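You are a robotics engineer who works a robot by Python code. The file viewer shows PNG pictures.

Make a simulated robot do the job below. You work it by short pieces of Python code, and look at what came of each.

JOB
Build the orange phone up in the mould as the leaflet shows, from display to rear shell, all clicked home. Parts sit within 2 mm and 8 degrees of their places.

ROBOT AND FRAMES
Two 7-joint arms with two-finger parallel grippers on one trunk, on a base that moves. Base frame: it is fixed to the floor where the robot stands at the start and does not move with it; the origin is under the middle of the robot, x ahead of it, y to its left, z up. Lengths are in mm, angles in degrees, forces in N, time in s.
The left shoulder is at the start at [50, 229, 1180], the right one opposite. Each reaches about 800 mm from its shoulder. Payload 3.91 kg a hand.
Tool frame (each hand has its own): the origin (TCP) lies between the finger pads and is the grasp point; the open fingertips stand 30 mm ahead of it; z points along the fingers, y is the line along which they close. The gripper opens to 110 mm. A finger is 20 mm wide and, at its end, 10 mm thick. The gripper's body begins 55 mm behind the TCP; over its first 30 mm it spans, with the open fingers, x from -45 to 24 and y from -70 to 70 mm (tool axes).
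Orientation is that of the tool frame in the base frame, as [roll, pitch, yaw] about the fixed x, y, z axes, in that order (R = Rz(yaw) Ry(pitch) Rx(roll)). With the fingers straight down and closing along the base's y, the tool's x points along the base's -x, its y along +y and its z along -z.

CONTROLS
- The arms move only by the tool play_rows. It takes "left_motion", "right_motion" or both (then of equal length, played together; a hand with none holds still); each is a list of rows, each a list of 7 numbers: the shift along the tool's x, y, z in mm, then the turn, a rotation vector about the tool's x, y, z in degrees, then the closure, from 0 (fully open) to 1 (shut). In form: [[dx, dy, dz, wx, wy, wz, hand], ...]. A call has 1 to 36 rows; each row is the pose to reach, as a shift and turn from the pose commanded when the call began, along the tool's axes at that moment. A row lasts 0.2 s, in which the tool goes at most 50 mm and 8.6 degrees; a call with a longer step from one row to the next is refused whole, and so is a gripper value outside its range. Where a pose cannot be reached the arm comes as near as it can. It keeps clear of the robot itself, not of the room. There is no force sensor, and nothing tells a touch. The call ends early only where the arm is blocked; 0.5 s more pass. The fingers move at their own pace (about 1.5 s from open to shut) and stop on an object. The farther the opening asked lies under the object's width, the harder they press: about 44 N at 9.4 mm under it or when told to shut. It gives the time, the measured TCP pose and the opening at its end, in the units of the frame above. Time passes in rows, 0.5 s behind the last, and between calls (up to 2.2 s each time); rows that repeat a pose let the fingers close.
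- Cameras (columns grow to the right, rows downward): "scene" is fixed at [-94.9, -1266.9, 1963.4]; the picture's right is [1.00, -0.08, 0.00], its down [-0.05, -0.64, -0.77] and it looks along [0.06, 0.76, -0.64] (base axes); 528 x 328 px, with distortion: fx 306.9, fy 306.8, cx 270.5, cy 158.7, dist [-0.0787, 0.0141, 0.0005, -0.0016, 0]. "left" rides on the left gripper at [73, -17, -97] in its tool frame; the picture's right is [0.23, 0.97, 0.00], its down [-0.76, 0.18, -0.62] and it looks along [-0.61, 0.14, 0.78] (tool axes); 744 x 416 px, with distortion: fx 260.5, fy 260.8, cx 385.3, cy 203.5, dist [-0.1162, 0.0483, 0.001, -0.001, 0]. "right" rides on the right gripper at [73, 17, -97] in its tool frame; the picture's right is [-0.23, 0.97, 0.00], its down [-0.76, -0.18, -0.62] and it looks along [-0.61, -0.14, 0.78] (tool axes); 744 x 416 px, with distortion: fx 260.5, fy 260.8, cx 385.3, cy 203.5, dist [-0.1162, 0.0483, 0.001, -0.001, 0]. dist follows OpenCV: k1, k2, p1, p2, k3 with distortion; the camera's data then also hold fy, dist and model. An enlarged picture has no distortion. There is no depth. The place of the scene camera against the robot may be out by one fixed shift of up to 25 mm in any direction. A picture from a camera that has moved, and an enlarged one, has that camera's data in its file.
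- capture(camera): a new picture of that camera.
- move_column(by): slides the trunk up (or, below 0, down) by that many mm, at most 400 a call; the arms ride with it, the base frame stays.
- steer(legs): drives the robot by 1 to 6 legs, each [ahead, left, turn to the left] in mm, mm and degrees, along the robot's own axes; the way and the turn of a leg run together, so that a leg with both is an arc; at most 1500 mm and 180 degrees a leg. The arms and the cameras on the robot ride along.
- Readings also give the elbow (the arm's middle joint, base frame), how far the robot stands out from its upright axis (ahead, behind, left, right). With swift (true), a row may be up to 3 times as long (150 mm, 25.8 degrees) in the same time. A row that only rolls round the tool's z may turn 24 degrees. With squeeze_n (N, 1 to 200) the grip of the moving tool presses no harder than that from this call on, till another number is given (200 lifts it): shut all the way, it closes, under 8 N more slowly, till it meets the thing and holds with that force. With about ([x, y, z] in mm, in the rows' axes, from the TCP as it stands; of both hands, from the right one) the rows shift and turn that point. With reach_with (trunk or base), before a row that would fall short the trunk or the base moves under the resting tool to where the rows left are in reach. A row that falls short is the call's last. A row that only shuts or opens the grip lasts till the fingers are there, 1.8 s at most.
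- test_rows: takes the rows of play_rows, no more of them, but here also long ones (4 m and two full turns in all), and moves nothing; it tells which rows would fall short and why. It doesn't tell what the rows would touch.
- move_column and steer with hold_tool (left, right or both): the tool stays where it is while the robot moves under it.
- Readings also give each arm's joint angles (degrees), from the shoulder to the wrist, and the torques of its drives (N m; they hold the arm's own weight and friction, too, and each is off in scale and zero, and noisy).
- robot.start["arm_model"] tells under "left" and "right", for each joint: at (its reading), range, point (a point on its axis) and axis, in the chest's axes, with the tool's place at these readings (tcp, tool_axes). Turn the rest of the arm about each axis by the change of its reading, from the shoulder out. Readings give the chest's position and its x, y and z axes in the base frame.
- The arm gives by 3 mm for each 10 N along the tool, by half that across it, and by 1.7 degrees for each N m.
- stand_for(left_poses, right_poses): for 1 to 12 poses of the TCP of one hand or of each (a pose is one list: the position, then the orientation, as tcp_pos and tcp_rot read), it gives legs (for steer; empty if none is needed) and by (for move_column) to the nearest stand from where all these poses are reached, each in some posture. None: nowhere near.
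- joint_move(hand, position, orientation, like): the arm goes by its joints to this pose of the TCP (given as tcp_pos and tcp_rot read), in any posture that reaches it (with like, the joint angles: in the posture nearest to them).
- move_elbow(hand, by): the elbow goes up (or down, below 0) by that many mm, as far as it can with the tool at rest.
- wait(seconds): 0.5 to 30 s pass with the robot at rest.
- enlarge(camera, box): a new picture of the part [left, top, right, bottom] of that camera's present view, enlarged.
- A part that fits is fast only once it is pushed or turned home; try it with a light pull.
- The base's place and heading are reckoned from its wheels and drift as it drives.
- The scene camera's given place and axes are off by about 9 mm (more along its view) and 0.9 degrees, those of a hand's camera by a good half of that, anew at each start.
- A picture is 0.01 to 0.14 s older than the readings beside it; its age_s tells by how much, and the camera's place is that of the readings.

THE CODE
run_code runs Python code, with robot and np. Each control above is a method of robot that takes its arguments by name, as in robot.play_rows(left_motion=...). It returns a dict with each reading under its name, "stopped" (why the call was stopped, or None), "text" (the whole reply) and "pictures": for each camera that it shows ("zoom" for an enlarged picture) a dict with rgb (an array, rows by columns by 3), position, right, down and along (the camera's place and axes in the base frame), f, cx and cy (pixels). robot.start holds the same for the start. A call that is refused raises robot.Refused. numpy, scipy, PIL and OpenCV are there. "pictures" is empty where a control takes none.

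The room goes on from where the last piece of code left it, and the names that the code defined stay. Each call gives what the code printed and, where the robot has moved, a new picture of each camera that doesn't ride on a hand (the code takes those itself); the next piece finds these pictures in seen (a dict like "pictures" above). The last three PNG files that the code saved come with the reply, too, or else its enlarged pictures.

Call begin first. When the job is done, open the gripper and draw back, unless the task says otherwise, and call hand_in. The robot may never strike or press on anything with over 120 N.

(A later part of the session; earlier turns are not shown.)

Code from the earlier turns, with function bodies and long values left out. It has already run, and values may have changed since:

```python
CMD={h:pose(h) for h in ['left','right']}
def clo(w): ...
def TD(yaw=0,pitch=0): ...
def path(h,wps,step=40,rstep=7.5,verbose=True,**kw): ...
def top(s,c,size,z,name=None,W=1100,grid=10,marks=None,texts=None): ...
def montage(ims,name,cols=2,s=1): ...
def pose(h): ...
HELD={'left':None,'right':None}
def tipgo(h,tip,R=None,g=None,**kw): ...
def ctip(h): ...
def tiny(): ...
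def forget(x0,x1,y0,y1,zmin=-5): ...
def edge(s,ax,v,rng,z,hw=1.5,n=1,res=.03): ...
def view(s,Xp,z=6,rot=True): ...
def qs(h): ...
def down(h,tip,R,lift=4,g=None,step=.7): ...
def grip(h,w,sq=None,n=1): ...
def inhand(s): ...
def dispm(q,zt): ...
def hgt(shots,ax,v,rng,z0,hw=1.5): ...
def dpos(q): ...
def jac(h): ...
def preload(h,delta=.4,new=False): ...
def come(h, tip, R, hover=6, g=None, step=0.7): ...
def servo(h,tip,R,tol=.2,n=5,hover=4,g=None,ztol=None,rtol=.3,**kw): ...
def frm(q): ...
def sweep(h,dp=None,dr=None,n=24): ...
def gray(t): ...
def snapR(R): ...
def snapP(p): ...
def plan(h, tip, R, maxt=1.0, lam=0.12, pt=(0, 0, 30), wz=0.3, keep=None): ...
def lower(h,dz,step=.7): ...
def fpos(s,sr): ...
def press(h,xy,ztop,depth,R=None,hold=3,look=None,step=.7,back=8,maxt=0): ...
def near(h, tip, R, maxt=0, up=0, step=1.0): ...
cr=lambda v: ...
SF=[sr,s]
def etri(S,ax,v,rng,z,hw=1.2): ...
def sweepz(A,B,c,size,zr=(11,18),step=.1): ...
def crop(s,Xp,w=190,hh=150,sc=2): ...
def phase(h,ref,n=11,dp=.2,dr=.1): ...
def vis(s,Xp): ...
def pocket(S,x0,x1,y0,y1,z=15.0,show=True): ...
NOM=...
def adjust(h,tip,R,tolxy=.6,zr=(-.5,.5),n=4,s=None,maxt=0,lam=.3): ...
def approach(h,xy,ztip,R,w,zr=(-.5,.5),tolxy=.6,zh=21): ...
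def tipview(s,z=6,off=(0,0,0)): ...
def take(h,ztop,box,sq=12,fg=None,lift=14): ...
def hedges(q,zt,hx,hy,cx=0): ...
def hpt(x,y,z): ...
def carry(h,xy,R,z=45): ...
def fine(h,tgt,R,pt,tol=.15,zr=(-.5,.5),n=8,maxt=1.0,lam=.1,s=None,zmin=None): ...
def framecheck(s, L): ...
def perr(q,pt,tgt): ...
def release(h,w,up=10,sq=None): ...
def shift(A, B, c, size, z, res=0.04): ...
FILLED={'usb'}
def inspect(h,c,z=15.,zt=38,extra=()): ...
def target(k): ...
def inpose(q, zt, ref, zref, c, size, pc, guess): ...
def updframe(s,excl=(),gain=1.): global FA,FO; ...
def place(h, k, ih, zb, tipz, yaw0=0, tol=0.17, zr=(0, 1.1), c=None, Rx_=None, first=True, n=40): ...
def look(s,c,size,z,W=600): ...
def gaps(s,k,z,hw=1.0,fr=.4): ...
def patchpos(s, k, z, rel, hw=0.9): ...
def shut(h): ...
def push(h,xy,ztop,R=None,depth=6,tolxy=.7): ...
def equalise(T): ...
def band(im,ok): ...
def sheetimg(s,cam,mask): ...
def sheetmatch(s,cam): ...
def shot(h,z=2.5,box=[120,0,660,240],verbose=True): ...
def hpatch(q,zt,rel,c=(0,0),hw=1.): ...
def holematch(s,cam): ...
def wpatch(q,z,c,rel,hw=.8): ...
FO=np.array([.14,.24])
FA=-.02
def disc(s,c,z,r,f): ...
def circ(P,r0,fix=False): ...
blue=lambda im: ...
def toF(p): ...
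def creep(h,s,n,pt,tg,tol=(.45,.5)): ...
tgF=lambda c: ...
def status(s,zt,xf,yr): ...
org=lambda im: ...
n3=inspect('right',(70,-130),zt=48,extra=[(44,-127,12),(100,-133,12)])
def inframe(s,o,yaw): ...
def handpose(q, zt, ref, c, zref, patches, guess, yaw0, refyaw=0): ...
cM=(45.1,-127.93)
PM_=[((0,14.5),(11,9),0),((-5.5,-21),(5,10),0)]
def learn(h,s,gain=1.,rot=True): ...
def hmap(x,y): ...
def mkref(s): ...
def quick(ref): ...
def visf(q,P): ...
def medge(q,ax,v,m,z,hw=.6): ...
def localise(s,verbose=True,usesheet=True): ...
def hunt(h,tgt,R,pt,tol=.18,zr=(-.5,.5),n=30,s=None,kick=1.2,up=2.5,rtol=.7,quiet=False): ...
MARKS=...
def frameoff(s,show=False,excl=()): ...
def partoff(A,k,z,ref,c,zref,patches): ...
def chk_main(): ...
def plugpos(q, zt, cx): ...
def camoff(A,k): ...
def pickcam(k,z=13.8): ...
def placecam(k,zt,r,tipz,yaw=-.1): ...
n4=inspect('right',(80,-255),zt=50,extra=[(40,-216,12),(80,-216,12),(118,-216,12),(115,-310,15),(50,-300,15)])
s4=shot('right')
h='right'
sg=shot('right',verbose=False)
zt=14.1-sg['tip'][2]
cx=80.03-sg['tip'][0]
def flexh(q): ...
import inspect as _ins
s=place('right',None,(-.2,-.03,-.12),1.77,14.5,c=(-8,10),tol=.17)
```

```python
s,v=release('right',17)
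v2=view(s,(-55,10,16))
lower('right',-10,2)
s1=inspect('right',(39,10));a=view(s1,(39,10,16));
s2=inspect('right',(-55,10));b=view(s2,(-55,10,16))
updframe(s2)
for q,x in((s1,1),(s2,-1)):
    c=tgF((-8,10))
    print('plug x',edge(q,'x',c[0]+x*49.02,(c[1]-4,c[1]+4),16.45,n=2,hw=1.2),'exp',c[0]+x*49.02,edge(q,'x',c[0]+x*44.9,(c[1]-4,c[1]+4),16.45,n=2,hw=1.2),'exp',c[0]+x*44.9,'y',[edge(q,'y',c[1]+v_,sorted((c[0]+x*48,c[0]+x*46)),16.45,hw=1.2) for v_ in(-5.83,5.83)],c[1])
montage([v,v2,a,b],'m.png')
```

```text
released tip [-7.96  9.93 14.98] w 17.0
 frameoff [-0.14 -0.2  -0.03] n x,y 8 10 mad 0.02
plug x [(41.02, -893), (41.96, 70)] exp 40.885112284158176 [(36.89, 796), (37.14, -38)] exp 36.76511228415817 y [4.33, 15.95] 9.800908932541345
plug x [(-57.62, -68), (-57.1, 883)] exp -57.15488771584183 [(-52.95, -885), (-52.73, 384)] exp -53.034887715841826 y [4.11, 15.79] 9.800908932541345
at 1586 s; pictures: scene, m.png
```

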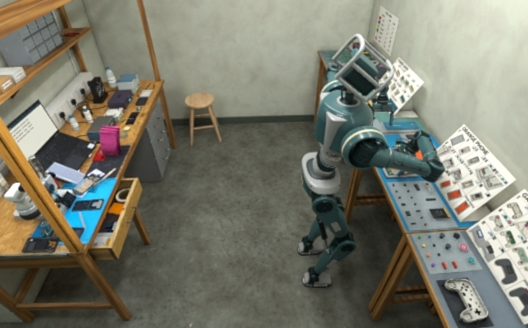

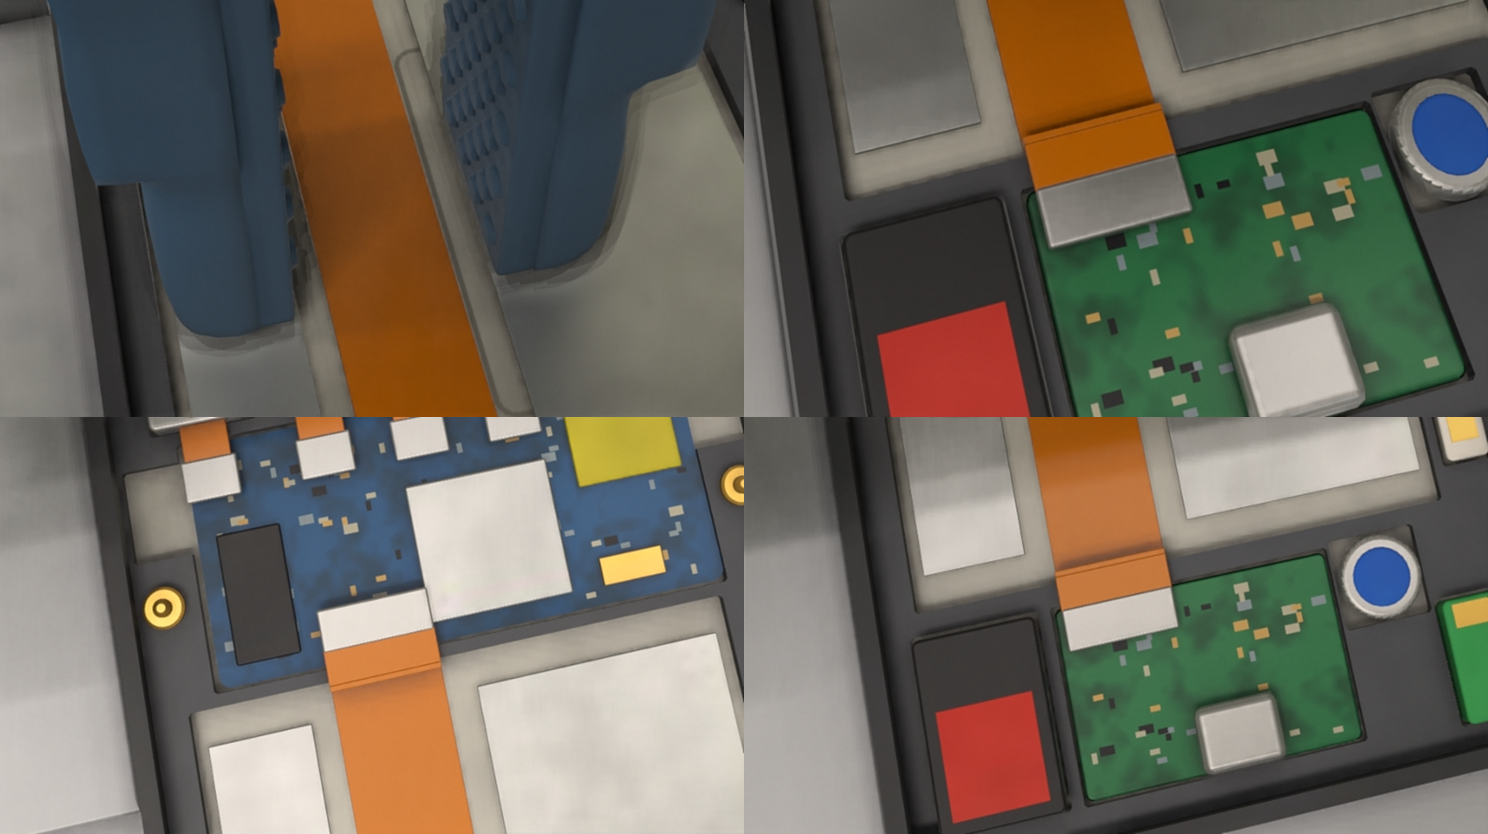

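```python
def flexchk():
    out=[]
    for x in (1,-1):
        q=inspect('right',(39 if x>0 else -55,10));out.append(view(q,(39 if x>0 else -55,10,16)));updframe(q)
        c=tgF((-8,10));cy=tgF((-8+47*x,10))[1]
        ex=[edge(q,'x',c[0]+x*v_,(cy-4,cy+4),16.45,hw=.6)-c[0]-x*v_ for v_ in (49.02,44.9)]
        ey=[edge(q,'y',cy+v_,sorted((c[0]+x*48,c[0]+x*46)),16.45,hw=.8)-cy-v_ for v_ in(-5.83,5.83)]
        print('plug',x,'dx',np.round(ex,2),'dy',np.round(ey,2))
    return out
s=push('right',tgF((-8,10)),13.8,depth=6);v=tipview(s)
o=flexchk()
montage([v]+o,'m.png')
```

```text
pressed: read err [-2.39 -0.36  5.1 ] tq [8.79, 0.59, 2.94, -0.71, -0.41, 0.04, -0.09]
 tip [-7.91  9.5  13.55] give [ 0.27 -0.21  6.14]
 frameoff [ 0.36 -0.28  0.03] n x,y 10 15 mad 0.04
plug 1 dx [0.08 0.1 ] dy [0.21 0.19]
 frameoff [ 0.47 -0.18 -0.02] n x,y 7 10 mad 0.02
plug -1 dx [-0.11 -0.09] dy [-0.14 -0.11]
at 1604 s; pictures: scene, m.png
```

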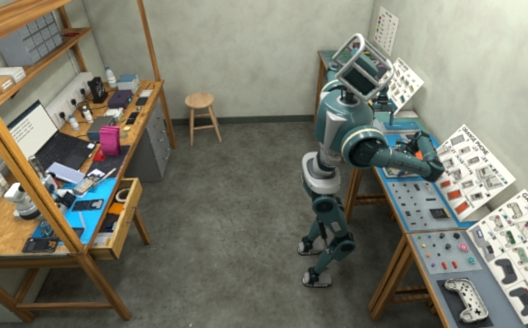

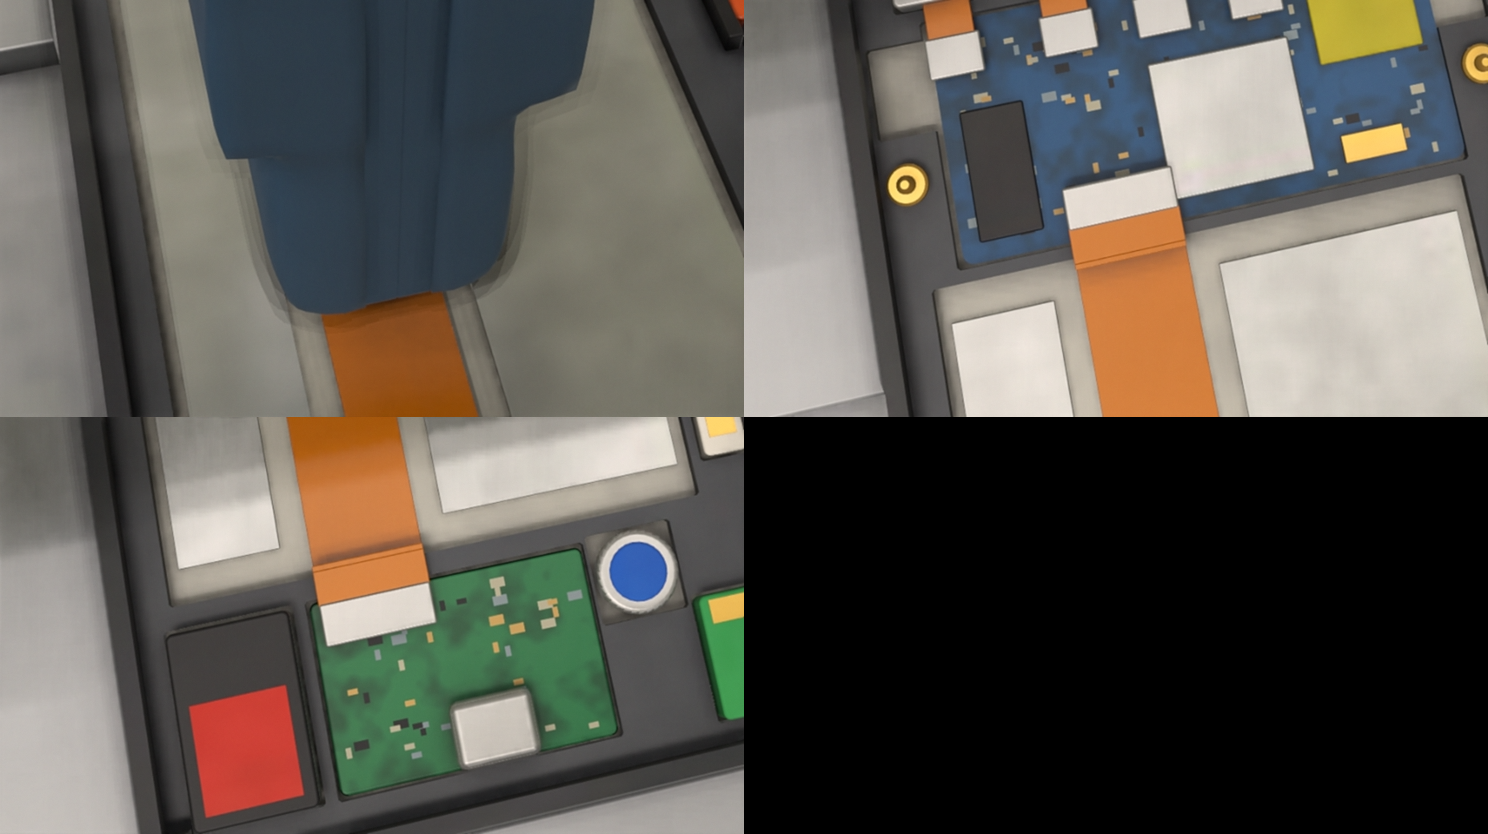

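```python
import os
print(os.getcwd(),[f for f in os.listdir('.')])
s=push('right',tgF((39,10)),16.45,depth=6);v=tipview(s)
s=push('right',tgF((-55,10)),16.45,depth=6);v2=tipview(s)
o=flexchk()
montage([v,v2]+o,'m.png')
```

```text
/workdir/runs/start0 ['now.json', '.link', '.new', 'a.png', '.mark', 'c.png', '.shown', 'printed.txt', 'left.png', 'pics', 'm.png', 'b.png', 'right.png']
 pressed: read err [-0.8  -0.02  6.2 ] tq [8.33, -0.54, 2.55, 0.13, -0.14, 0.53, -0.01]
 tip [39.19  9.23 15.98] give [-0.34 -0.41  5.71]
 pressed: read err [-1.63  1.16  5.5 ] tq [7.3, -0.61, 2.65, -0.11, -0.24, 0.55, -0.02]
 tip [-54.73  10.18  15.97] give [0.25 0.52 5.48]
 frameoff [0.16 0.46 0.15] n x,y 10 15 mad 0.11
plug 1 dx [0.1  0.09] dy [-0.03 -0.04]
 frameoff [0.24 0.35 0.08] n x,y 7 10 mad 0.01
plug -1 dx [-0.12 -0.08] dy [-0.14 -0.1 ]
at 1631 s; pictures: scene, m.png
```

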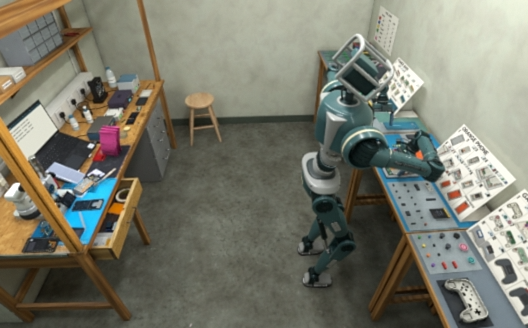

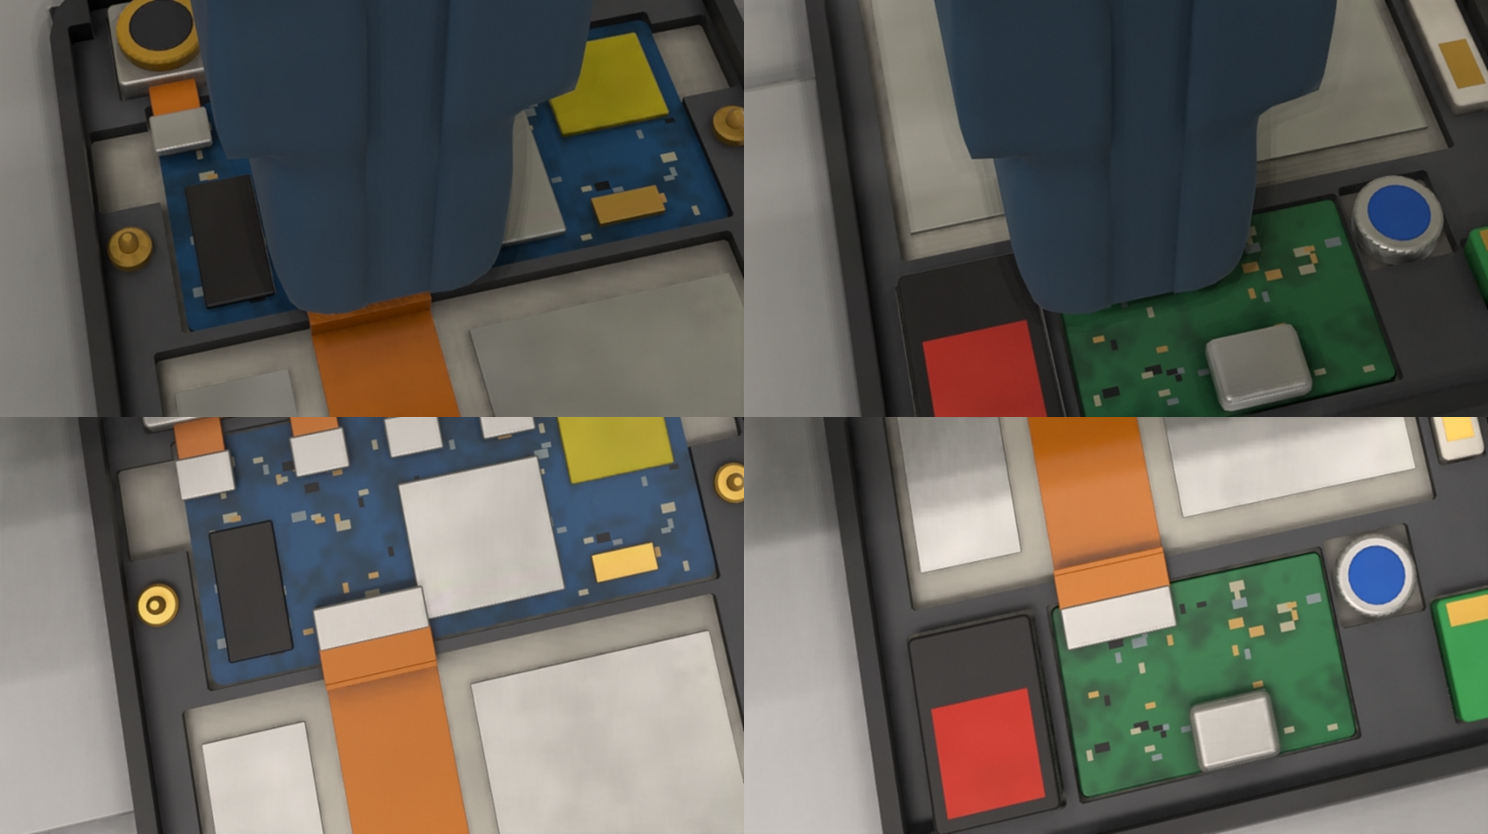

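```python
q=inspect('right',(45,0))
print(MARKS)
u=frameoff(q,show=True)
u2=frameoff(q,show=True,excl=('white','red','blue','gold'))
montage([look(q,(48,0),(60,80),15.,W=1300)],'m.png',cols=1)
```

```text
{'ear': [((70, -24), (-2.22, 2.22, -6.02, 6.02), 16.75)], 'spk': [((-62.5, 25.5), (-8.5, 2.5, -5, 5), 17.85)], 'jack': [((-67, -28), (3.5, 6, -3, 3), 17.85)], 'ant': [((-34, -31.2), (4, 10, None, None), 16.85), ((-34, -31.2), (-10, -4, None, None), 16.85)], 'white': [((69, -8.5), (-13.6, None, -2.83, None), 16.45)], 'red': [((69, 2), (-13.6, None, -2.83, None), 16.45)], 'blue': [((69, 12.5), (-13.6, None, -2.83, None), 16.45)], 'gold': [((69, 25), (-13.6, None, -2.83, None), 16.45)]}
 frameoff [0.11 0.51 0.17] n x,y 10 13 mad 0.06
battx+1o:-0.01 battx+1o:0.01 battx+1o:-0.69 battx+1o:0.06 batty-1f:-0.17 batty-1f:-0.19 batty-1f:-0.23 batty-1f:-0.21 batty+1f:-0.27 batty+1f:-0.31 batty+1f:-0.34 ear#0:-0.09 ear#1:0.01 ear#2:-0.38 ear#3:-0.28 white#0:-0.02 white#2:0.04 red#0:-0.01 red#2:0.03 blue#0:0.02 blue#2:0.00 gold#0:0.03 gold#2:-0.01
 frameoff [0.12 0.27 0.08] n x,y 6 9 mad 0.04
battx+1o:0.00 battx+1o:0.00 battx+1o:-0.72 battx+1o:0.01 batty-1f:0.02 batty-1f:0.03 batty-1f:0.01 batty-1f:0.06 batty+1f:-0.05 batty+1f:-0.07 batty+1f:-0.07 ear#0:-0.07 ear#1:0.03 ear#2:-0.04 ear#3:0.06
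at 1632 s; pictures: scene, m.png
```

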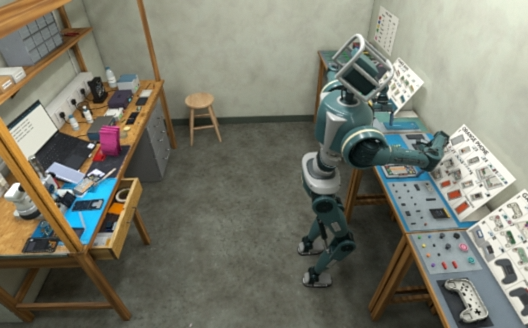

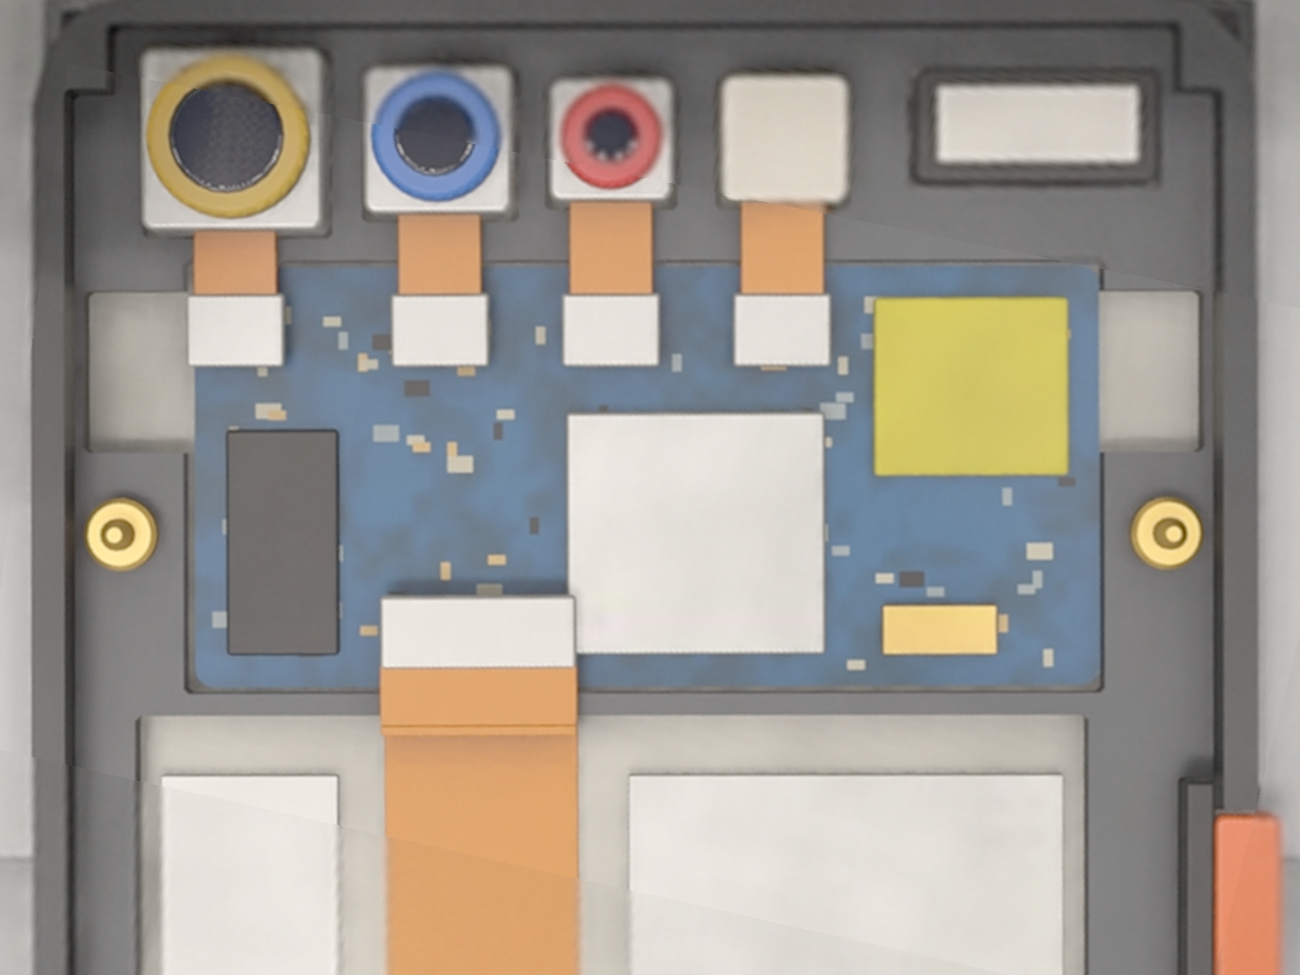

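```python
import types
fn=[k for k,v in globals().items() if isinstance(v,types.FunctionType)]
print(fn)
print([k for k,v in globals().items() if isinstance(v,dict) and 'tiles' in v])
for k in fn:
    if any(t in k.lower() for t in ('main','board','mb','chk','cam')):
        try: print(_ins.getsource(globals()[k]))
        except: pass
tiny()
```

```text
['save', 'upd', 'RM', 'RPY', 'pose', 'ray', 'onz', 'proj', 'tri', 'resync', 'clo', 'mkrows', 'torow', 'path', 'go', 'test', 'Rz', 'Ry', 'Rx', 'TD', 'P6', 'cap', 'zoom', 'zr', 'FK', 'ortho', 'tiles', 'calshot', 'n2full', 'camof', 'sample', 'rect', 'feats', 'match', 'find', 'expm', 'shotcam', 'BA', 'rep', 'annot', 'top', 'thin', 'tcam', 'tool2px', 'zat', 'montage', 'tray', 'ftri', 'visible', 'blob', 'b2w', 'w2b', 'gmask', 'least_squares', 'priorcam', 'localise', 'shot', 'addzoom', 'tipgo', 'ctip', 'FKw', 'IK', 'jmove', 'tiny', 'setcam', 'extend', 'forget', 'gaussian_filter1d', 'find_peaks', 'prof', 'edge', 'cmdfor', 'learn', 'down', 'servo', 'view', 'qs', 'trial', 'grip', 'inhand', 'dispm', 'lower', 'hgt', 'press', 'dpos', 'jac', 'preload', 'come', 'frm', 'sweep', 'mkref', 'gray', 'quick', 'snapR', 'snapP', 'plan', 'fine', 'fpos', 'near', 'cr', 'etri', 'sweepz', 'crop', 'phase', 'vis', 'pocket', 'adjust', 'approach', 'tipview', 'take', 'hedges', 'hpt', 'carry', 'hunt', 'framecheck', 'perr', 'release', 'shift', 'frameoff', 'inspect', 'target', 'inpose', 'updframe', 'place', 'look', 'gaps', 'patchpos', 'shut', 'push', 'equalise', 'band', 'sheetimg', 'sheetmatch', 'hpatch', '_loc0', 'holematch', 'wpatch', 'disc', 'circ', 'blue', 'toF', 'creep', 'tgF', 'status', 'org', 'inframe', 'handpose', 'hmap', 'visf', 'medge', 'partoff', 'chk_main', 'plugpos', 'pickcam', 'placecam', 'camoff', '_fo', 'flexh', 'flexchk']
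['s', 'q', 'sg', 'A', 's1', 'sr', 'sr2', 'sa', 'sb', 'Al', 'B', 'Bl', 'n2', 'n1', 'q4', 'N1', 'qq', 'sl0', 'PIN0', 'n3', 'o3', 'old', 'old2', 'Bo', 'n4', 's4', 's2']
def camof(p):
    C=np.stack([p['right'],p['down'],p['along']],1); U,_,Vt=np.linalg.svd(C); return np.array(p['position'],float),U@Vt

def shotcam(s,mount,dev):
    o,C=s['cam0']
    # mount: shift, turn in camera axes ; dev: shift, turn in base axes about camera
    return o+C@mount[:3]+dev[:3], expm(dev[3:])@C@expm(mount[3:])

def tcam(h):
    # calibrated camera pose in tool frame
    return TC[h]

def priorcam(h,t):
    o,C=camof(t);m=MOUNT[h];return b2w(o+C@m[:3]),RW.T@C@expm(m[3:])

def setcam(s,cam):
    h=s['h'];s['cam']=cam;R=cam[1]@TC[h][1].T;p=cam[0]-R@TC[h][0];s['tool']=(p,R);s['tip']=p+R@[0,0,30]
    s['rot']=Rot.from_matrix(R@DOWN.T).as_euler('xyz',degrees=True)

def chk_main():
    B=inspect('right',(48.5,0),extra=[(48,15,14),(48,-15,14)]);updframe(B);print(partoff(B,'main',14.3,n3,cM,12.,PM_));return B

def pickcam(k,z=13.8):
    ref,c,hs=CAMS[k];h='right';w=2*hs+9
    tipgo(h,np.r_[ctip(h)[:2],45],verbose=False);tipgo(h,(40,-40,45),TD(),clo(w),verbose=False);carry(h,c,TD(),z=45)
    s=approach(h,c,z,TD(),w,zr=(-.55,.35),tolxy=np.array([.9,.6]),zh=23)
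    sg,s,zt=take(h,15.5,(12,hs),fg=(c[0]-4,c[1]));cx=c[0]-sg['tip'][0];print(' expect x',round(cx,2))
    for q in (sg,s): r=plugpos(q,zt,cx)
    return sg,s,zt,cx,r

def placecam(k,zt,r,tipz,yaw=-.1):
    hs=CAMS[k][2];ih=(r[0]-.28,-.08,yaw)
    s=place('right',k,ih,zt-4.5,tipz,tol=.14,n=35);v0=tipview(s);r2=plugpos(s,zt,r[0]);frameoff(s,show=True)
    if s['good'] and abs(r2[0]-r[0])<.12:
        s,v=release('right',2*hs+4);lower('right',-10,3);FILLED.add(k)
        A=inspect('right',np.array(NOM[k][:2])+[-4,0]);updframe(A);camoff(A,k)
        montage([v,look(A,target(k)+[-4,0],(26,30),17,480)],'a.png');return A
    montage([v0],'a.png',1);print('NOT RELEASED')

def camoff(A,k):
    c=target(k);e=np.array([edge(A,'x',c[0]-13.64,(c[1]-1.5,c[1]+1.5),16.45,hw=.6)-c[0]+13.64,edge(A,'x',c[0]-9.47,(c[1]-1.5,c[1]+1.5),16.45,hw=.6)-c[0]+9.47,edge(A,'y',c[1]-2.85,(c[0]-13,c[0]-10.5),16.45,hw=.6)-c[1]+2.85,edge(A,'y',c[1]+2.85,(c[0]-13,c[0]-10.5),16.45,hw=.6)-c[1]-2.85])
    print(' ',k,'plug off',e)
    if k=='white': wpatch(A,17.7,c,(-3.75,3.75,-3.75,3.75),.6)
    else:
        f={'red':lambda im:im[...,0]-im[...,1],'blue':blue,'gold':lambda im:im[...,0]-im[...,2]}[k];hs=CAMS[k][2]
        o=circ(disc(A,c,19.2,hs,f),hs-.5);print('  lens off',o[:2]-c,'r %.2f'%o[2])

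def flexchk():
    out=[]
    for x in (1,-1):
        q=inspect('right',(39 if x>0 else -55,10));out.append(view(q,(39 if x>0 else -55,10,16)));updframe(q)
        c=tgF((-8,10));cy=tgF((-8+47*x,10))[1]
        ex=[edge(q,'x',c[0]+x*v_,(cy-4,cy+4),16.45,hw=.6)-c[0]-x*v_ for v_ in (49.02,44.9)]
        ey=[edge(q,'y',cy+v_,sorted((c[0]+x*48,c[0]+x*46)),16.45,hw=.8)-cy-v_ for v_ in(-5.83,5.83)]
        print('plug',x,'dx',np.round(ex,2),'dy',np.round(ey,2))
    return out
at 1632 s; pictures: a.png
```

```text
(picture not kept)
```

```python
CAMK=('white','red','blue','gold')
def rel(q,name):
    global FO,FA
    F0=(FO.copy(),FA)
    u=frameoff(q,excl=CAMK);FO=u[:2];FA=u[2]
    print(name,'main',[None if a is None else np.round(a,2) for a in partoff(q,'main',14.3,n3,cM,12.,PM_)])
    for k in CAMK:
        try: camoff(q,k)
        except Exception as e: print(k,e)
    c=tgF((39,10))
    print(' flex far plug',[round(edge(q,'x',c[0]+v_,(c[1]-4,c[1]+4),16.45,hw=.6)-c[0]-v_,2) for v_ in (2.02,-2.1)],[round(edge(q,'y',c[1]+v_,(c[0]-1,c[0]+1),16.45,hw=.8)-c[1]-v_,2) for v_ in(-5.83,5.83)])
    FO,FA=F0
rel(q,'now');rel(s1,'after drop of flex')
print(PM_)
tiny()
```

```text
frameoff [0.12 0.27 0.08] n x,y 6 9 mad 0.04
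now main [array([ 0.05, -0.19,  0.21,  0.99]), array([ 0.13, -0.16,  0.  ,  0.98])]
  white plug off [ 0.02 -0.    0.05  0.07]
  right off x -0.01 y -0.02 [ 0.01 -0.02 -0.01 -0.03]
  red plug off [ 0.01  0.   -0.    0.02]
  lens off [-0.11 -0.01] r 3.04
  blue plug off [ 0.02  0.01 -0.05 -0.05]
  lens off [-0.12 -0.01] r 3.75
  gold plug off [ 0.02  0.01 -0.05 -0.08]
  lens off [-0.06 -0.03] r 4.83
 flex far plug [np.float64(0.07), np.float64(0.06)] [np.float64(0.19), np.float64(0.17)]
 frameoff [-0.25 -0.29 -0.01] n x,y 6 11 mad 0.04
after drop of flex main [array([ 0.03, -0.32,  0.1 ,  0.99]), array([ 0.07, -0.27, -0.23,  0.98])]
  white plug off [ 0.02 -0.06  0.06  0.1 ]
  right off x -0.02 y -0.03 [-0.   -0.04 -0.01 -0.04]
  red plug off [ 0.02 -0.01  0.02  0.05]
  lens off [-0.11 -0.02] r 3.07
  blue plug off [ 0.03  0.03 -0.03 -0.02]
  lens off [-0.1  -0.07] r 3.76
  gold plug off [ 0.02  0.03 -0.03 -0.06]
  lens off [-0.08 -0.06] r 4.85
 flex far plug [np.float64(0.26), np.float64(0.25)] [np.float64(0.44), np.float64(0.41)]
[((0, 14.5), (11, 9), 0), ((-5.5, -21), (5, 10), 0)]
at 1632 s; pictures: a.png
```

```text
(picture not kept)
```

```python
for k in CAMK: MARKS[k]=[(MARKS[k][0][0],(-13.62,-9.47,-2.85,2.85),16.45)]
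updframe(q,gain=1.)
def stripchk(q,xs):
    for x in xs:
        c=tgF((x,10));r=(c[0]-3,c[0]+3)
        e=[edge(q,'y',c[1]+v_,r,13.8,hw=.9)-c[1] for v_ in (-9.1,-6,6,9.1)]
        print(' x',x,np.round(e,2),'flex mid %.2f channel mid %.2f'%((e[1]+e[2])/2,(e[0]+e[3])/2))
print('old far');stripchk(s1,[26,15,5]);print('old near');stripchk(s2,[-42,-32])
qa=inspect('right',(22,10));updframe(qa);stripchk(qa,[26,18,8,-2])
qb=inspect('right',(-38,10));updframe(qb);stripchk(qb,[-20,-30,-42])
montage([look(qa,(22,10),(50,40),13.8,W=700),look(qb,(-38,10),(50,40),13.8,W=700)],'m.png')
```

```text
frameoff [0.12 0.28 0.07] n x,y 14 17 mad 0.02
old far
 x 26 [-9.65 -6.24  5.78  8.51] flex mid -0.23 channel mid -0.57
 x 15 [-9.65 -6.27  5.7   8.52] flex mid -0.29 channel mid -0.57
 x 5 [-9.75 -6.25  5.68  8.52] flex mid -0.28 channel mid -0.61
old near
 x -42 [-9.48 -6.27  5.78  8.7 ] flex mid -0.24 channel mid -0.39
 x -32 [-9.35 -6.22  5.75  8.71] flex mid -0.24 channel mid -0.32
 frameoff [0.04 0.23 0.06] n x,y 19 22 mad 0.08
 x 26 [-9.   -5.84  6.2   9.16] flex mid 0.18 channel mid 0.08
 x 18 [-9.   -5.86  6.18  9.16] flex mid 0.16 channel mid 0.08
 x 8 [-9.01 -5.88  6.14  9.16] flex mid 0.13 channel mid 0.08
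 x -2 [-9.01 -6.39  6.03  9.15] flex mid -0.18 channel mid 0.07
 frameoff [0.18 0.29 0.06] n x,y 8 12 mad 0.05
 x -20 [-9.04 -6.42  6.02  9.15] flex mid -0.20 channel mid 0.05
 x -30 [-9.03 -6.06  6.01  9.13] flex mid -0.03 channel mid 0.05
 x -42 [-9.04 -6.08  5.95  9.13] flex mid -0.06 channel mid 0.05
at 1634 s; pictures: scene, m.png
```

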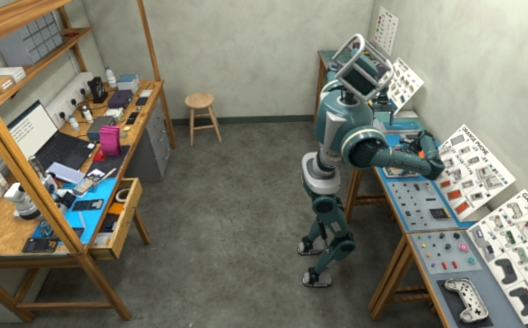

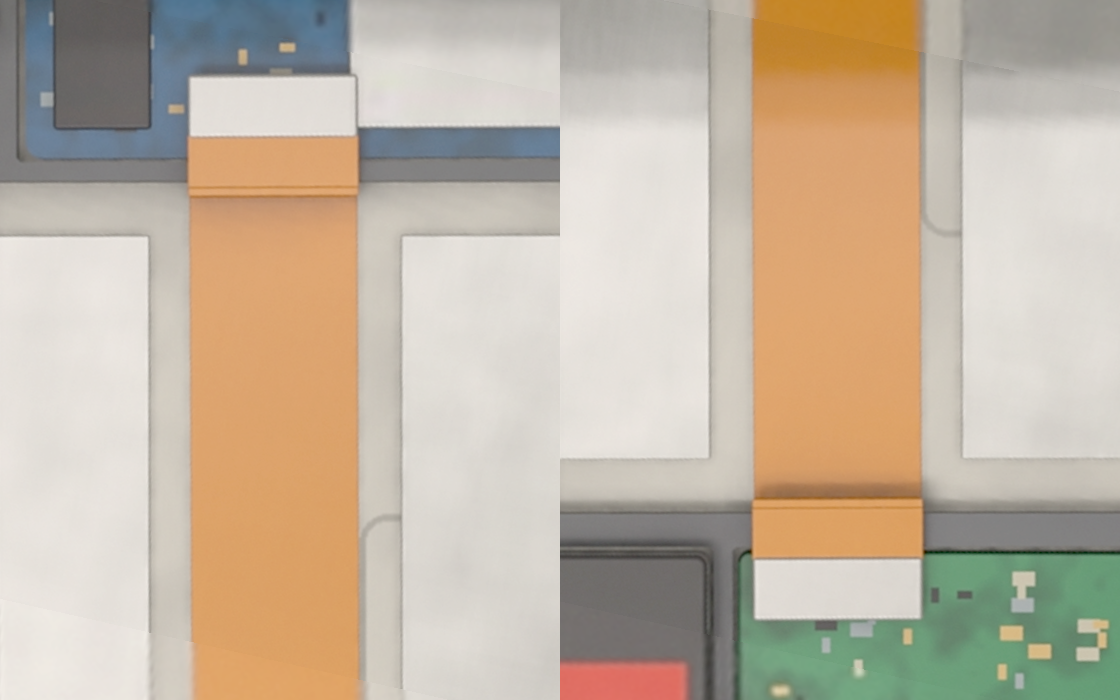

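```python
s=push('right',tgF((45,-4.5)),16.,depth=8);v=tipview(s)
B=inspect('right',(45,0));updframe(B);print(partoff(B,'main',14.3,n3,cM,12.,PM_))
montage([v,view(B,(48,0,15))],'m.png')
```

```text
pressed: read err [-2.68 -0.76  7.4 ] tq [7.58, -0.52, 2.6, -0.44, -0.06, 0.73, -0.03]
 tip [46.24 -3.89 15.76] give [0.63 0.12 7.73]
 frameoff [-0.26  0.39  0.02] n x,y 13 16 mad 0.02
[array([ 0.05, -0.19,  0.19,  0.99]), array([ 0.15, -0.15, -0.04,  0.99])]
at 1652 s; pictures: scene, m.png
```

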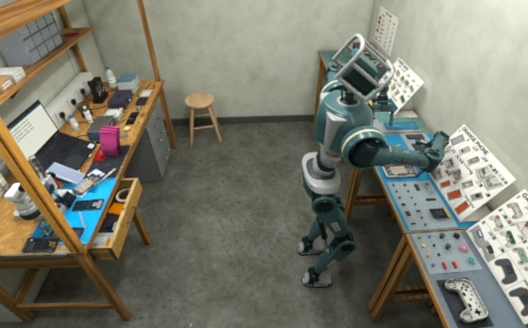

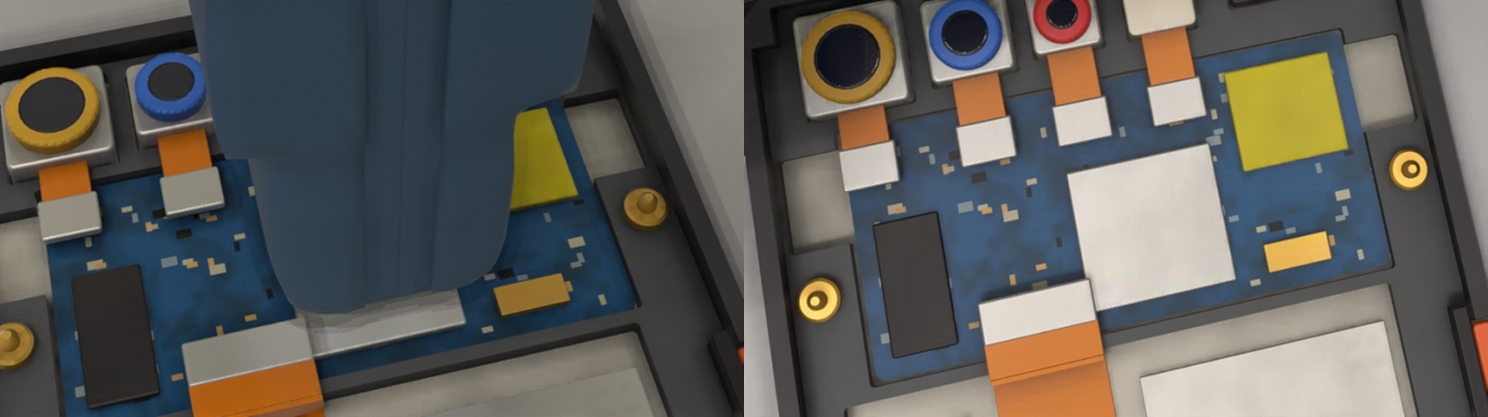

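```python
def drag(h,xy,ztop,d,depth=2.5):
    R=TD()
    tipgo(h,np.r_[ctip(h)[:2],max(ctip(h)[2],34)],verbose=False)
    tipgo(h,(xy[0],xy[1],34),R,verbose=False);shut(h)
    near(h,(xy[0],xy[1],max(ztop+3,21)),R);s=shot(h,verbose=False);learn(h,s)
    p,Rk,e,tl=plan(h,(xy[0],xy[1],ztop+2),R,0)
    path(h,[(p,Rk,None,1.5),(None,None,None),(p-[0,0,2.4+depth],None,None,.7),(None,None,None),(p-[0,0,2.4+depth]+np.r_[d,0],None,None,.7),(None,None,None),(None,None,None)],verbose=False)
    print(' dragged: read err',pose(h)[0]-CMD[h][0]);s=shot(h,verbose=False);print(' tip',s['tip'])
    path(h,[(p+[0,0,8]+np.r_[d,0]*.5,None,None,2.5)],verbose=False)
    return s
for d in ([0,-3],[0,3]):
    s=drag('right',tgF((45,-5)),16.2,d)
    B=inspect('right',(45,0));updframe(B);print(partoff(B,'main',14.3,n3,cM,12.,PM_))
tiny()
```

```text
dragged: read err [-2.74  0.34  1.5 ]
 tip [43.88 -6.57 15.22]
 frameoff [-0.33 -0.38  0.  ] n x,y 13 17 mad 0.02
[array([ 0.1 , -0.29,  0.2 ,  0.99]), array([ 0.2 , -0.27,  0.01,  0.99])]
 dragged: read err [-0.65 -0.91  2.1 ]
 tip [45.76 -3.9  16.  ]
 frameoff [-0.12  0.38  0.  ] n x,y 13 17 mad 0.02
[array([ 0.11, -0.28,  0.18,  0.99]), array([ 0.21, -0.24, -0.01,  0.99])]
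at 1683 s; pictures: scene, a.png
```

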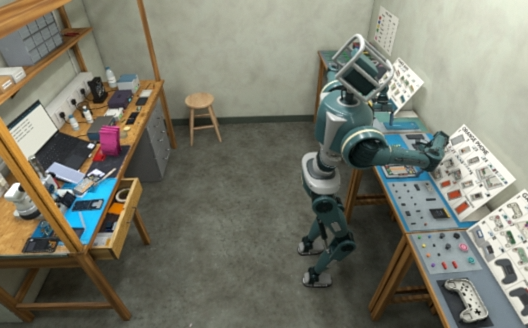

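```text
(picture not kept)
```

```python
s=push('right',tgF((44,-8)),15.7,depth=12);v=tipview(s)
B=inspect('right',(45,0));updframe(B);print(partoff(B,'main',14.3,n3,cM,12.,PM_))
montage([v,view(B,(48,0,15))],'m.png')
```

```text
pressed: read err [-1.3  -0.13 12.3 ] tq [4.81, -0.77, 0.88, -0.71, -0.23, 1.07, -0.03]
 tip [43.92 -7.99 14.94] give [ 0.16  0.02 11.58]
 frameoff [-0.38  0.38  0.01] n x,y 13 17 mad 0.02
[array([ 0.11, -0.25,  0.19,  0.99]), array([ 0.2 , -0.24,  0.03,  0.99])]
at 1701 s; pictures: scene, m.png
```

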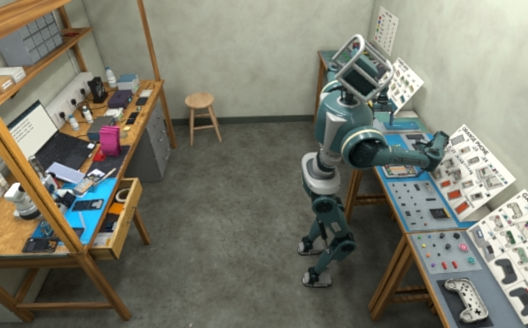

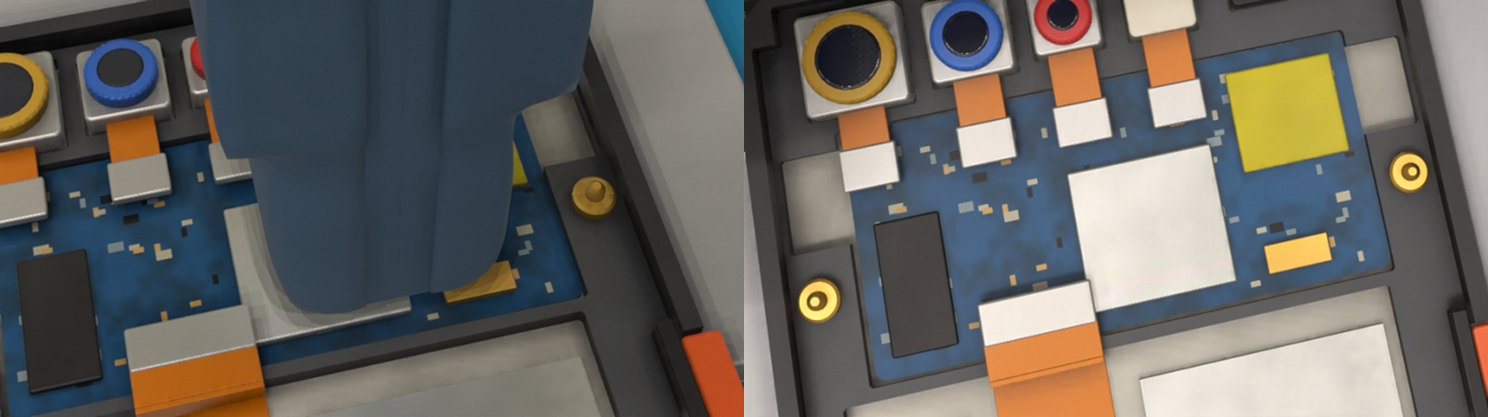

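```python
h='right'
tipgo(h,np.r_[ctip(h)[:2],50],verbose=False);tipgo(h,(50,-160,55),TD(0,-10),0,verbose=False)
nb=inspect(h,(82,-310),13,zt=45,extra=[(118,-328,14),(45,-290,14),(45,-330,14),(112,-290,14)])
print(nb['n'],nb['sd'],nb['tip'],nb['cam'][0],n4['cam'][0],s4['cam'][0])
top(nb,(82,-310),(110,90),14.9,'m.png',W=1300)
```

```text
204 [0.03 0.02 0.07] [  92.62 -327.69   45.81] [  83.55 -311.72  191.09] [  80.   -258.4   194.98] [  55.29 -460.09  103.88]
at 1705 s; pictures: scene, m.png
```

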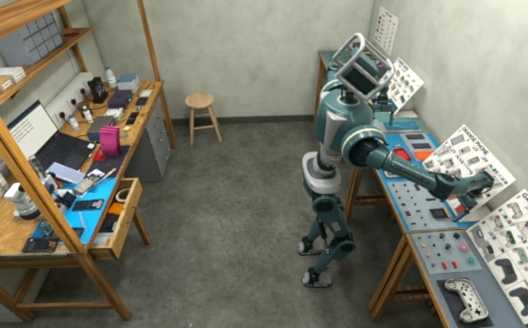

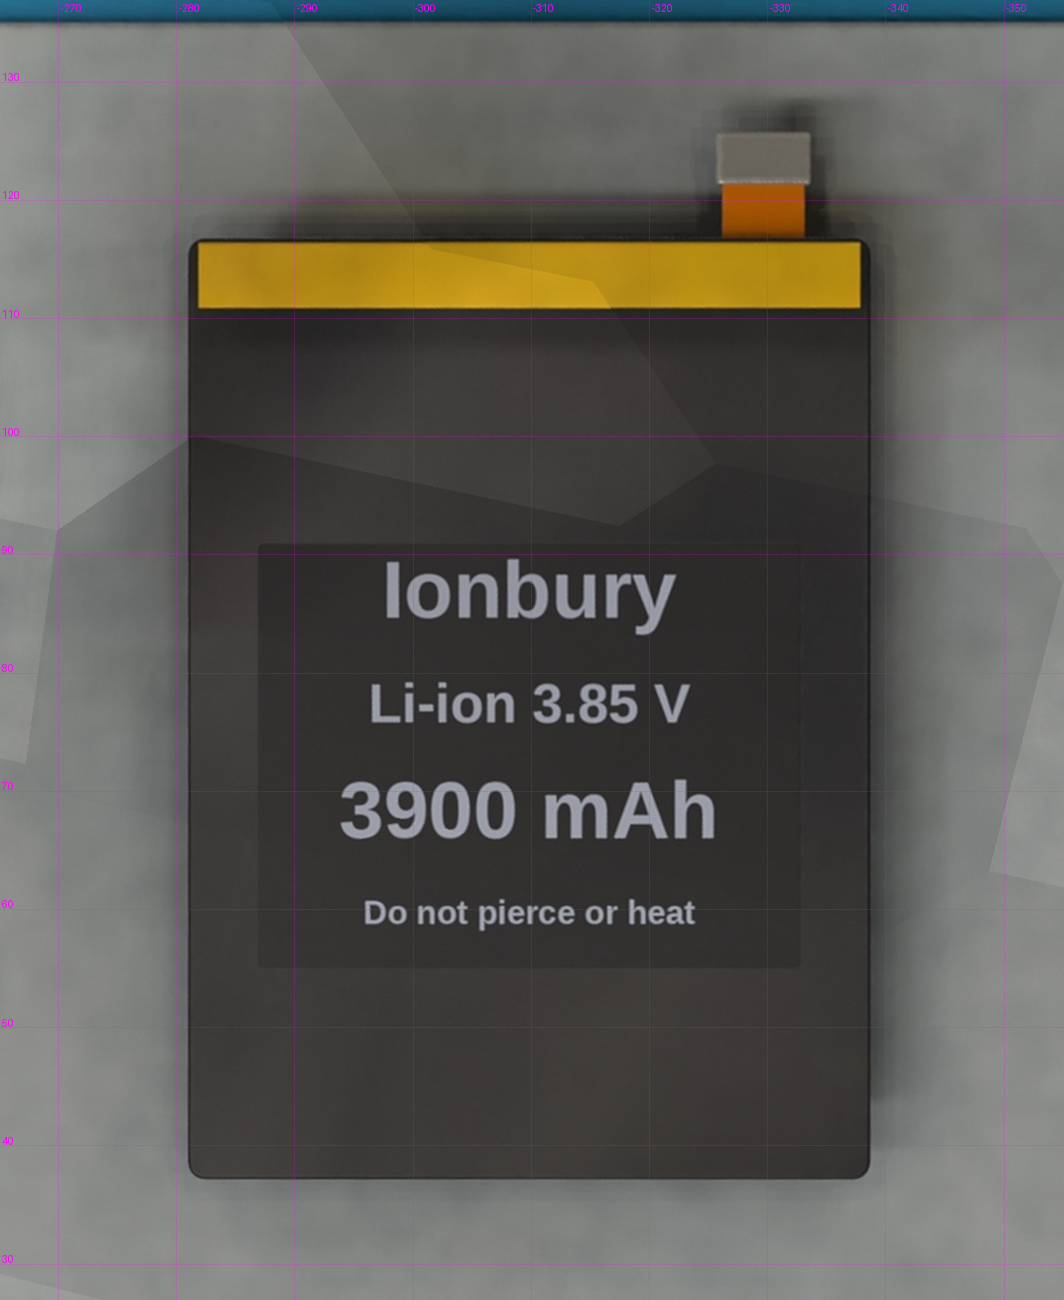

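```python
for q,nm in((nb,'nb'),(n4,'n4'),(s4,'s4')):
  for z in (14.9,):
    print(nm,'x',[edge(q,'x',v,r,z,n=2) for v in(37.2,116.7) for r in((-325,-315),(-295,-285))])
    print('  y',[edge(q,'y',v,r,z,n=2) for v in(-281.1,-338.7) for r in((42,52),(98,108))])
    print('  band',edge(q,'x',111,(-295,-285),z),edge(q,'x',111,(-335,-325),z),edge(q,'y',-281.9,(112,115),z,hw=.5),edge(q,'y',-337.9,(112,115),z,hw=1.5,n=2))
    print('  plug',[edge(q,'x',v,(-332,-327),z,n=2) for v in(121.5,125.7)],[edge(q,'y',v,(122.5,125),z,n=2) for v in(-325.8,-333.6)],'neck',[edge(q,'y',v,(118,121),z,n=2) for v in(-326.2,-333.2)])
montage([crop(s4,(118,-335,13),260,160,3),crop(s4,(42,-338,13),260,160,3),crop(s4,(78,-338,10),260,160,3)],'m.png')
```

```text
nb x [[(37.2, -525), (37.43, 74)], [(37.21, -586), (37.43, 168)], [(116.5, -584), (116.78, 112)], [(116.47, -586), (116.78, 292)]]
  y [[(-281.14, -189), (-280.91, 561)], [(-281.17, -94), (-280.93, 482)], [(-338.65, -351), (-338.4, 172)], [(-338.68, -263), (-338.43, 172)]]
  band 110.93 110.94 -281.79 [(-338.66, -238), (-337.8, 692)]
  plug [[(121.46, 321), (121.76, -119)], [(125.35, 40), (125.8, -229)]] [[(-326.07, 74), (-325.61, -163)], [(-334.79, -51), (-333.56, 299)]] neck [[(-326.11, -444), (-324.9, 43)], [(-334.64, -20), (-333.09, 466)]]
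n4 x [[(37.19, -533), (37.45, 35)], [(37.18, -565), (37.42, 42)], [(116.48, -591), (116.98, -88)], [(116.5, -598), (116.78, 133)]]
  y [[(-281.03, -247), (-280.8, 427)], [(-281.08, -154), (-280.82, 385)], [(-338.59, -467), (-338.31, 97)], [(-338.6, -385), (-338.33, 111)]]
  band 110.94 110.93 -281.81 [(-338.6, -340), (-337.81, 619)]
  plug [[(121.48, 408), (121.77, -98)], [(125.7, -398), (126.12, 34)]] [[(-325.33, -298), (-324.94, -137)], [(-333.38, -33), (-333.03, 383)]] neck [[(-325.64, -342), (-324.91, -8)], [(-333.31, -26), (-332.62, 359)]]
s4 x [[(36.64, 30), (37.18, -298)], [(36.77, 10), (37.09, -605)], [(116.27, -241), (116.74, 191)], [(116.33, -625), (116.61, 617)]]
  y [[(-281.83, -27), (-281.22, 318)], [(-281.93, -26), (-281.29, 315)], [(-338.98, 132), (-338.29, -27)], [(-339.77, -5), (-338.96, 74)]]
  band 110.81 110.76 -281.79 [(-339.09, 52), (-337.99, 279)]
  plug [[(120.48, 123), (120.96, -50)], [(124.32, 6), (124.79, -30)]] [[(-325.7, 5), (-325.45, 4)], [(-335.03, -11), (-334.63, 7)]] neck [[(-327.6, 6), (-325.5, -7)], [(-334.61, -12), (-333.99, 5)]]
at 1705 s; pictures: m.png
```

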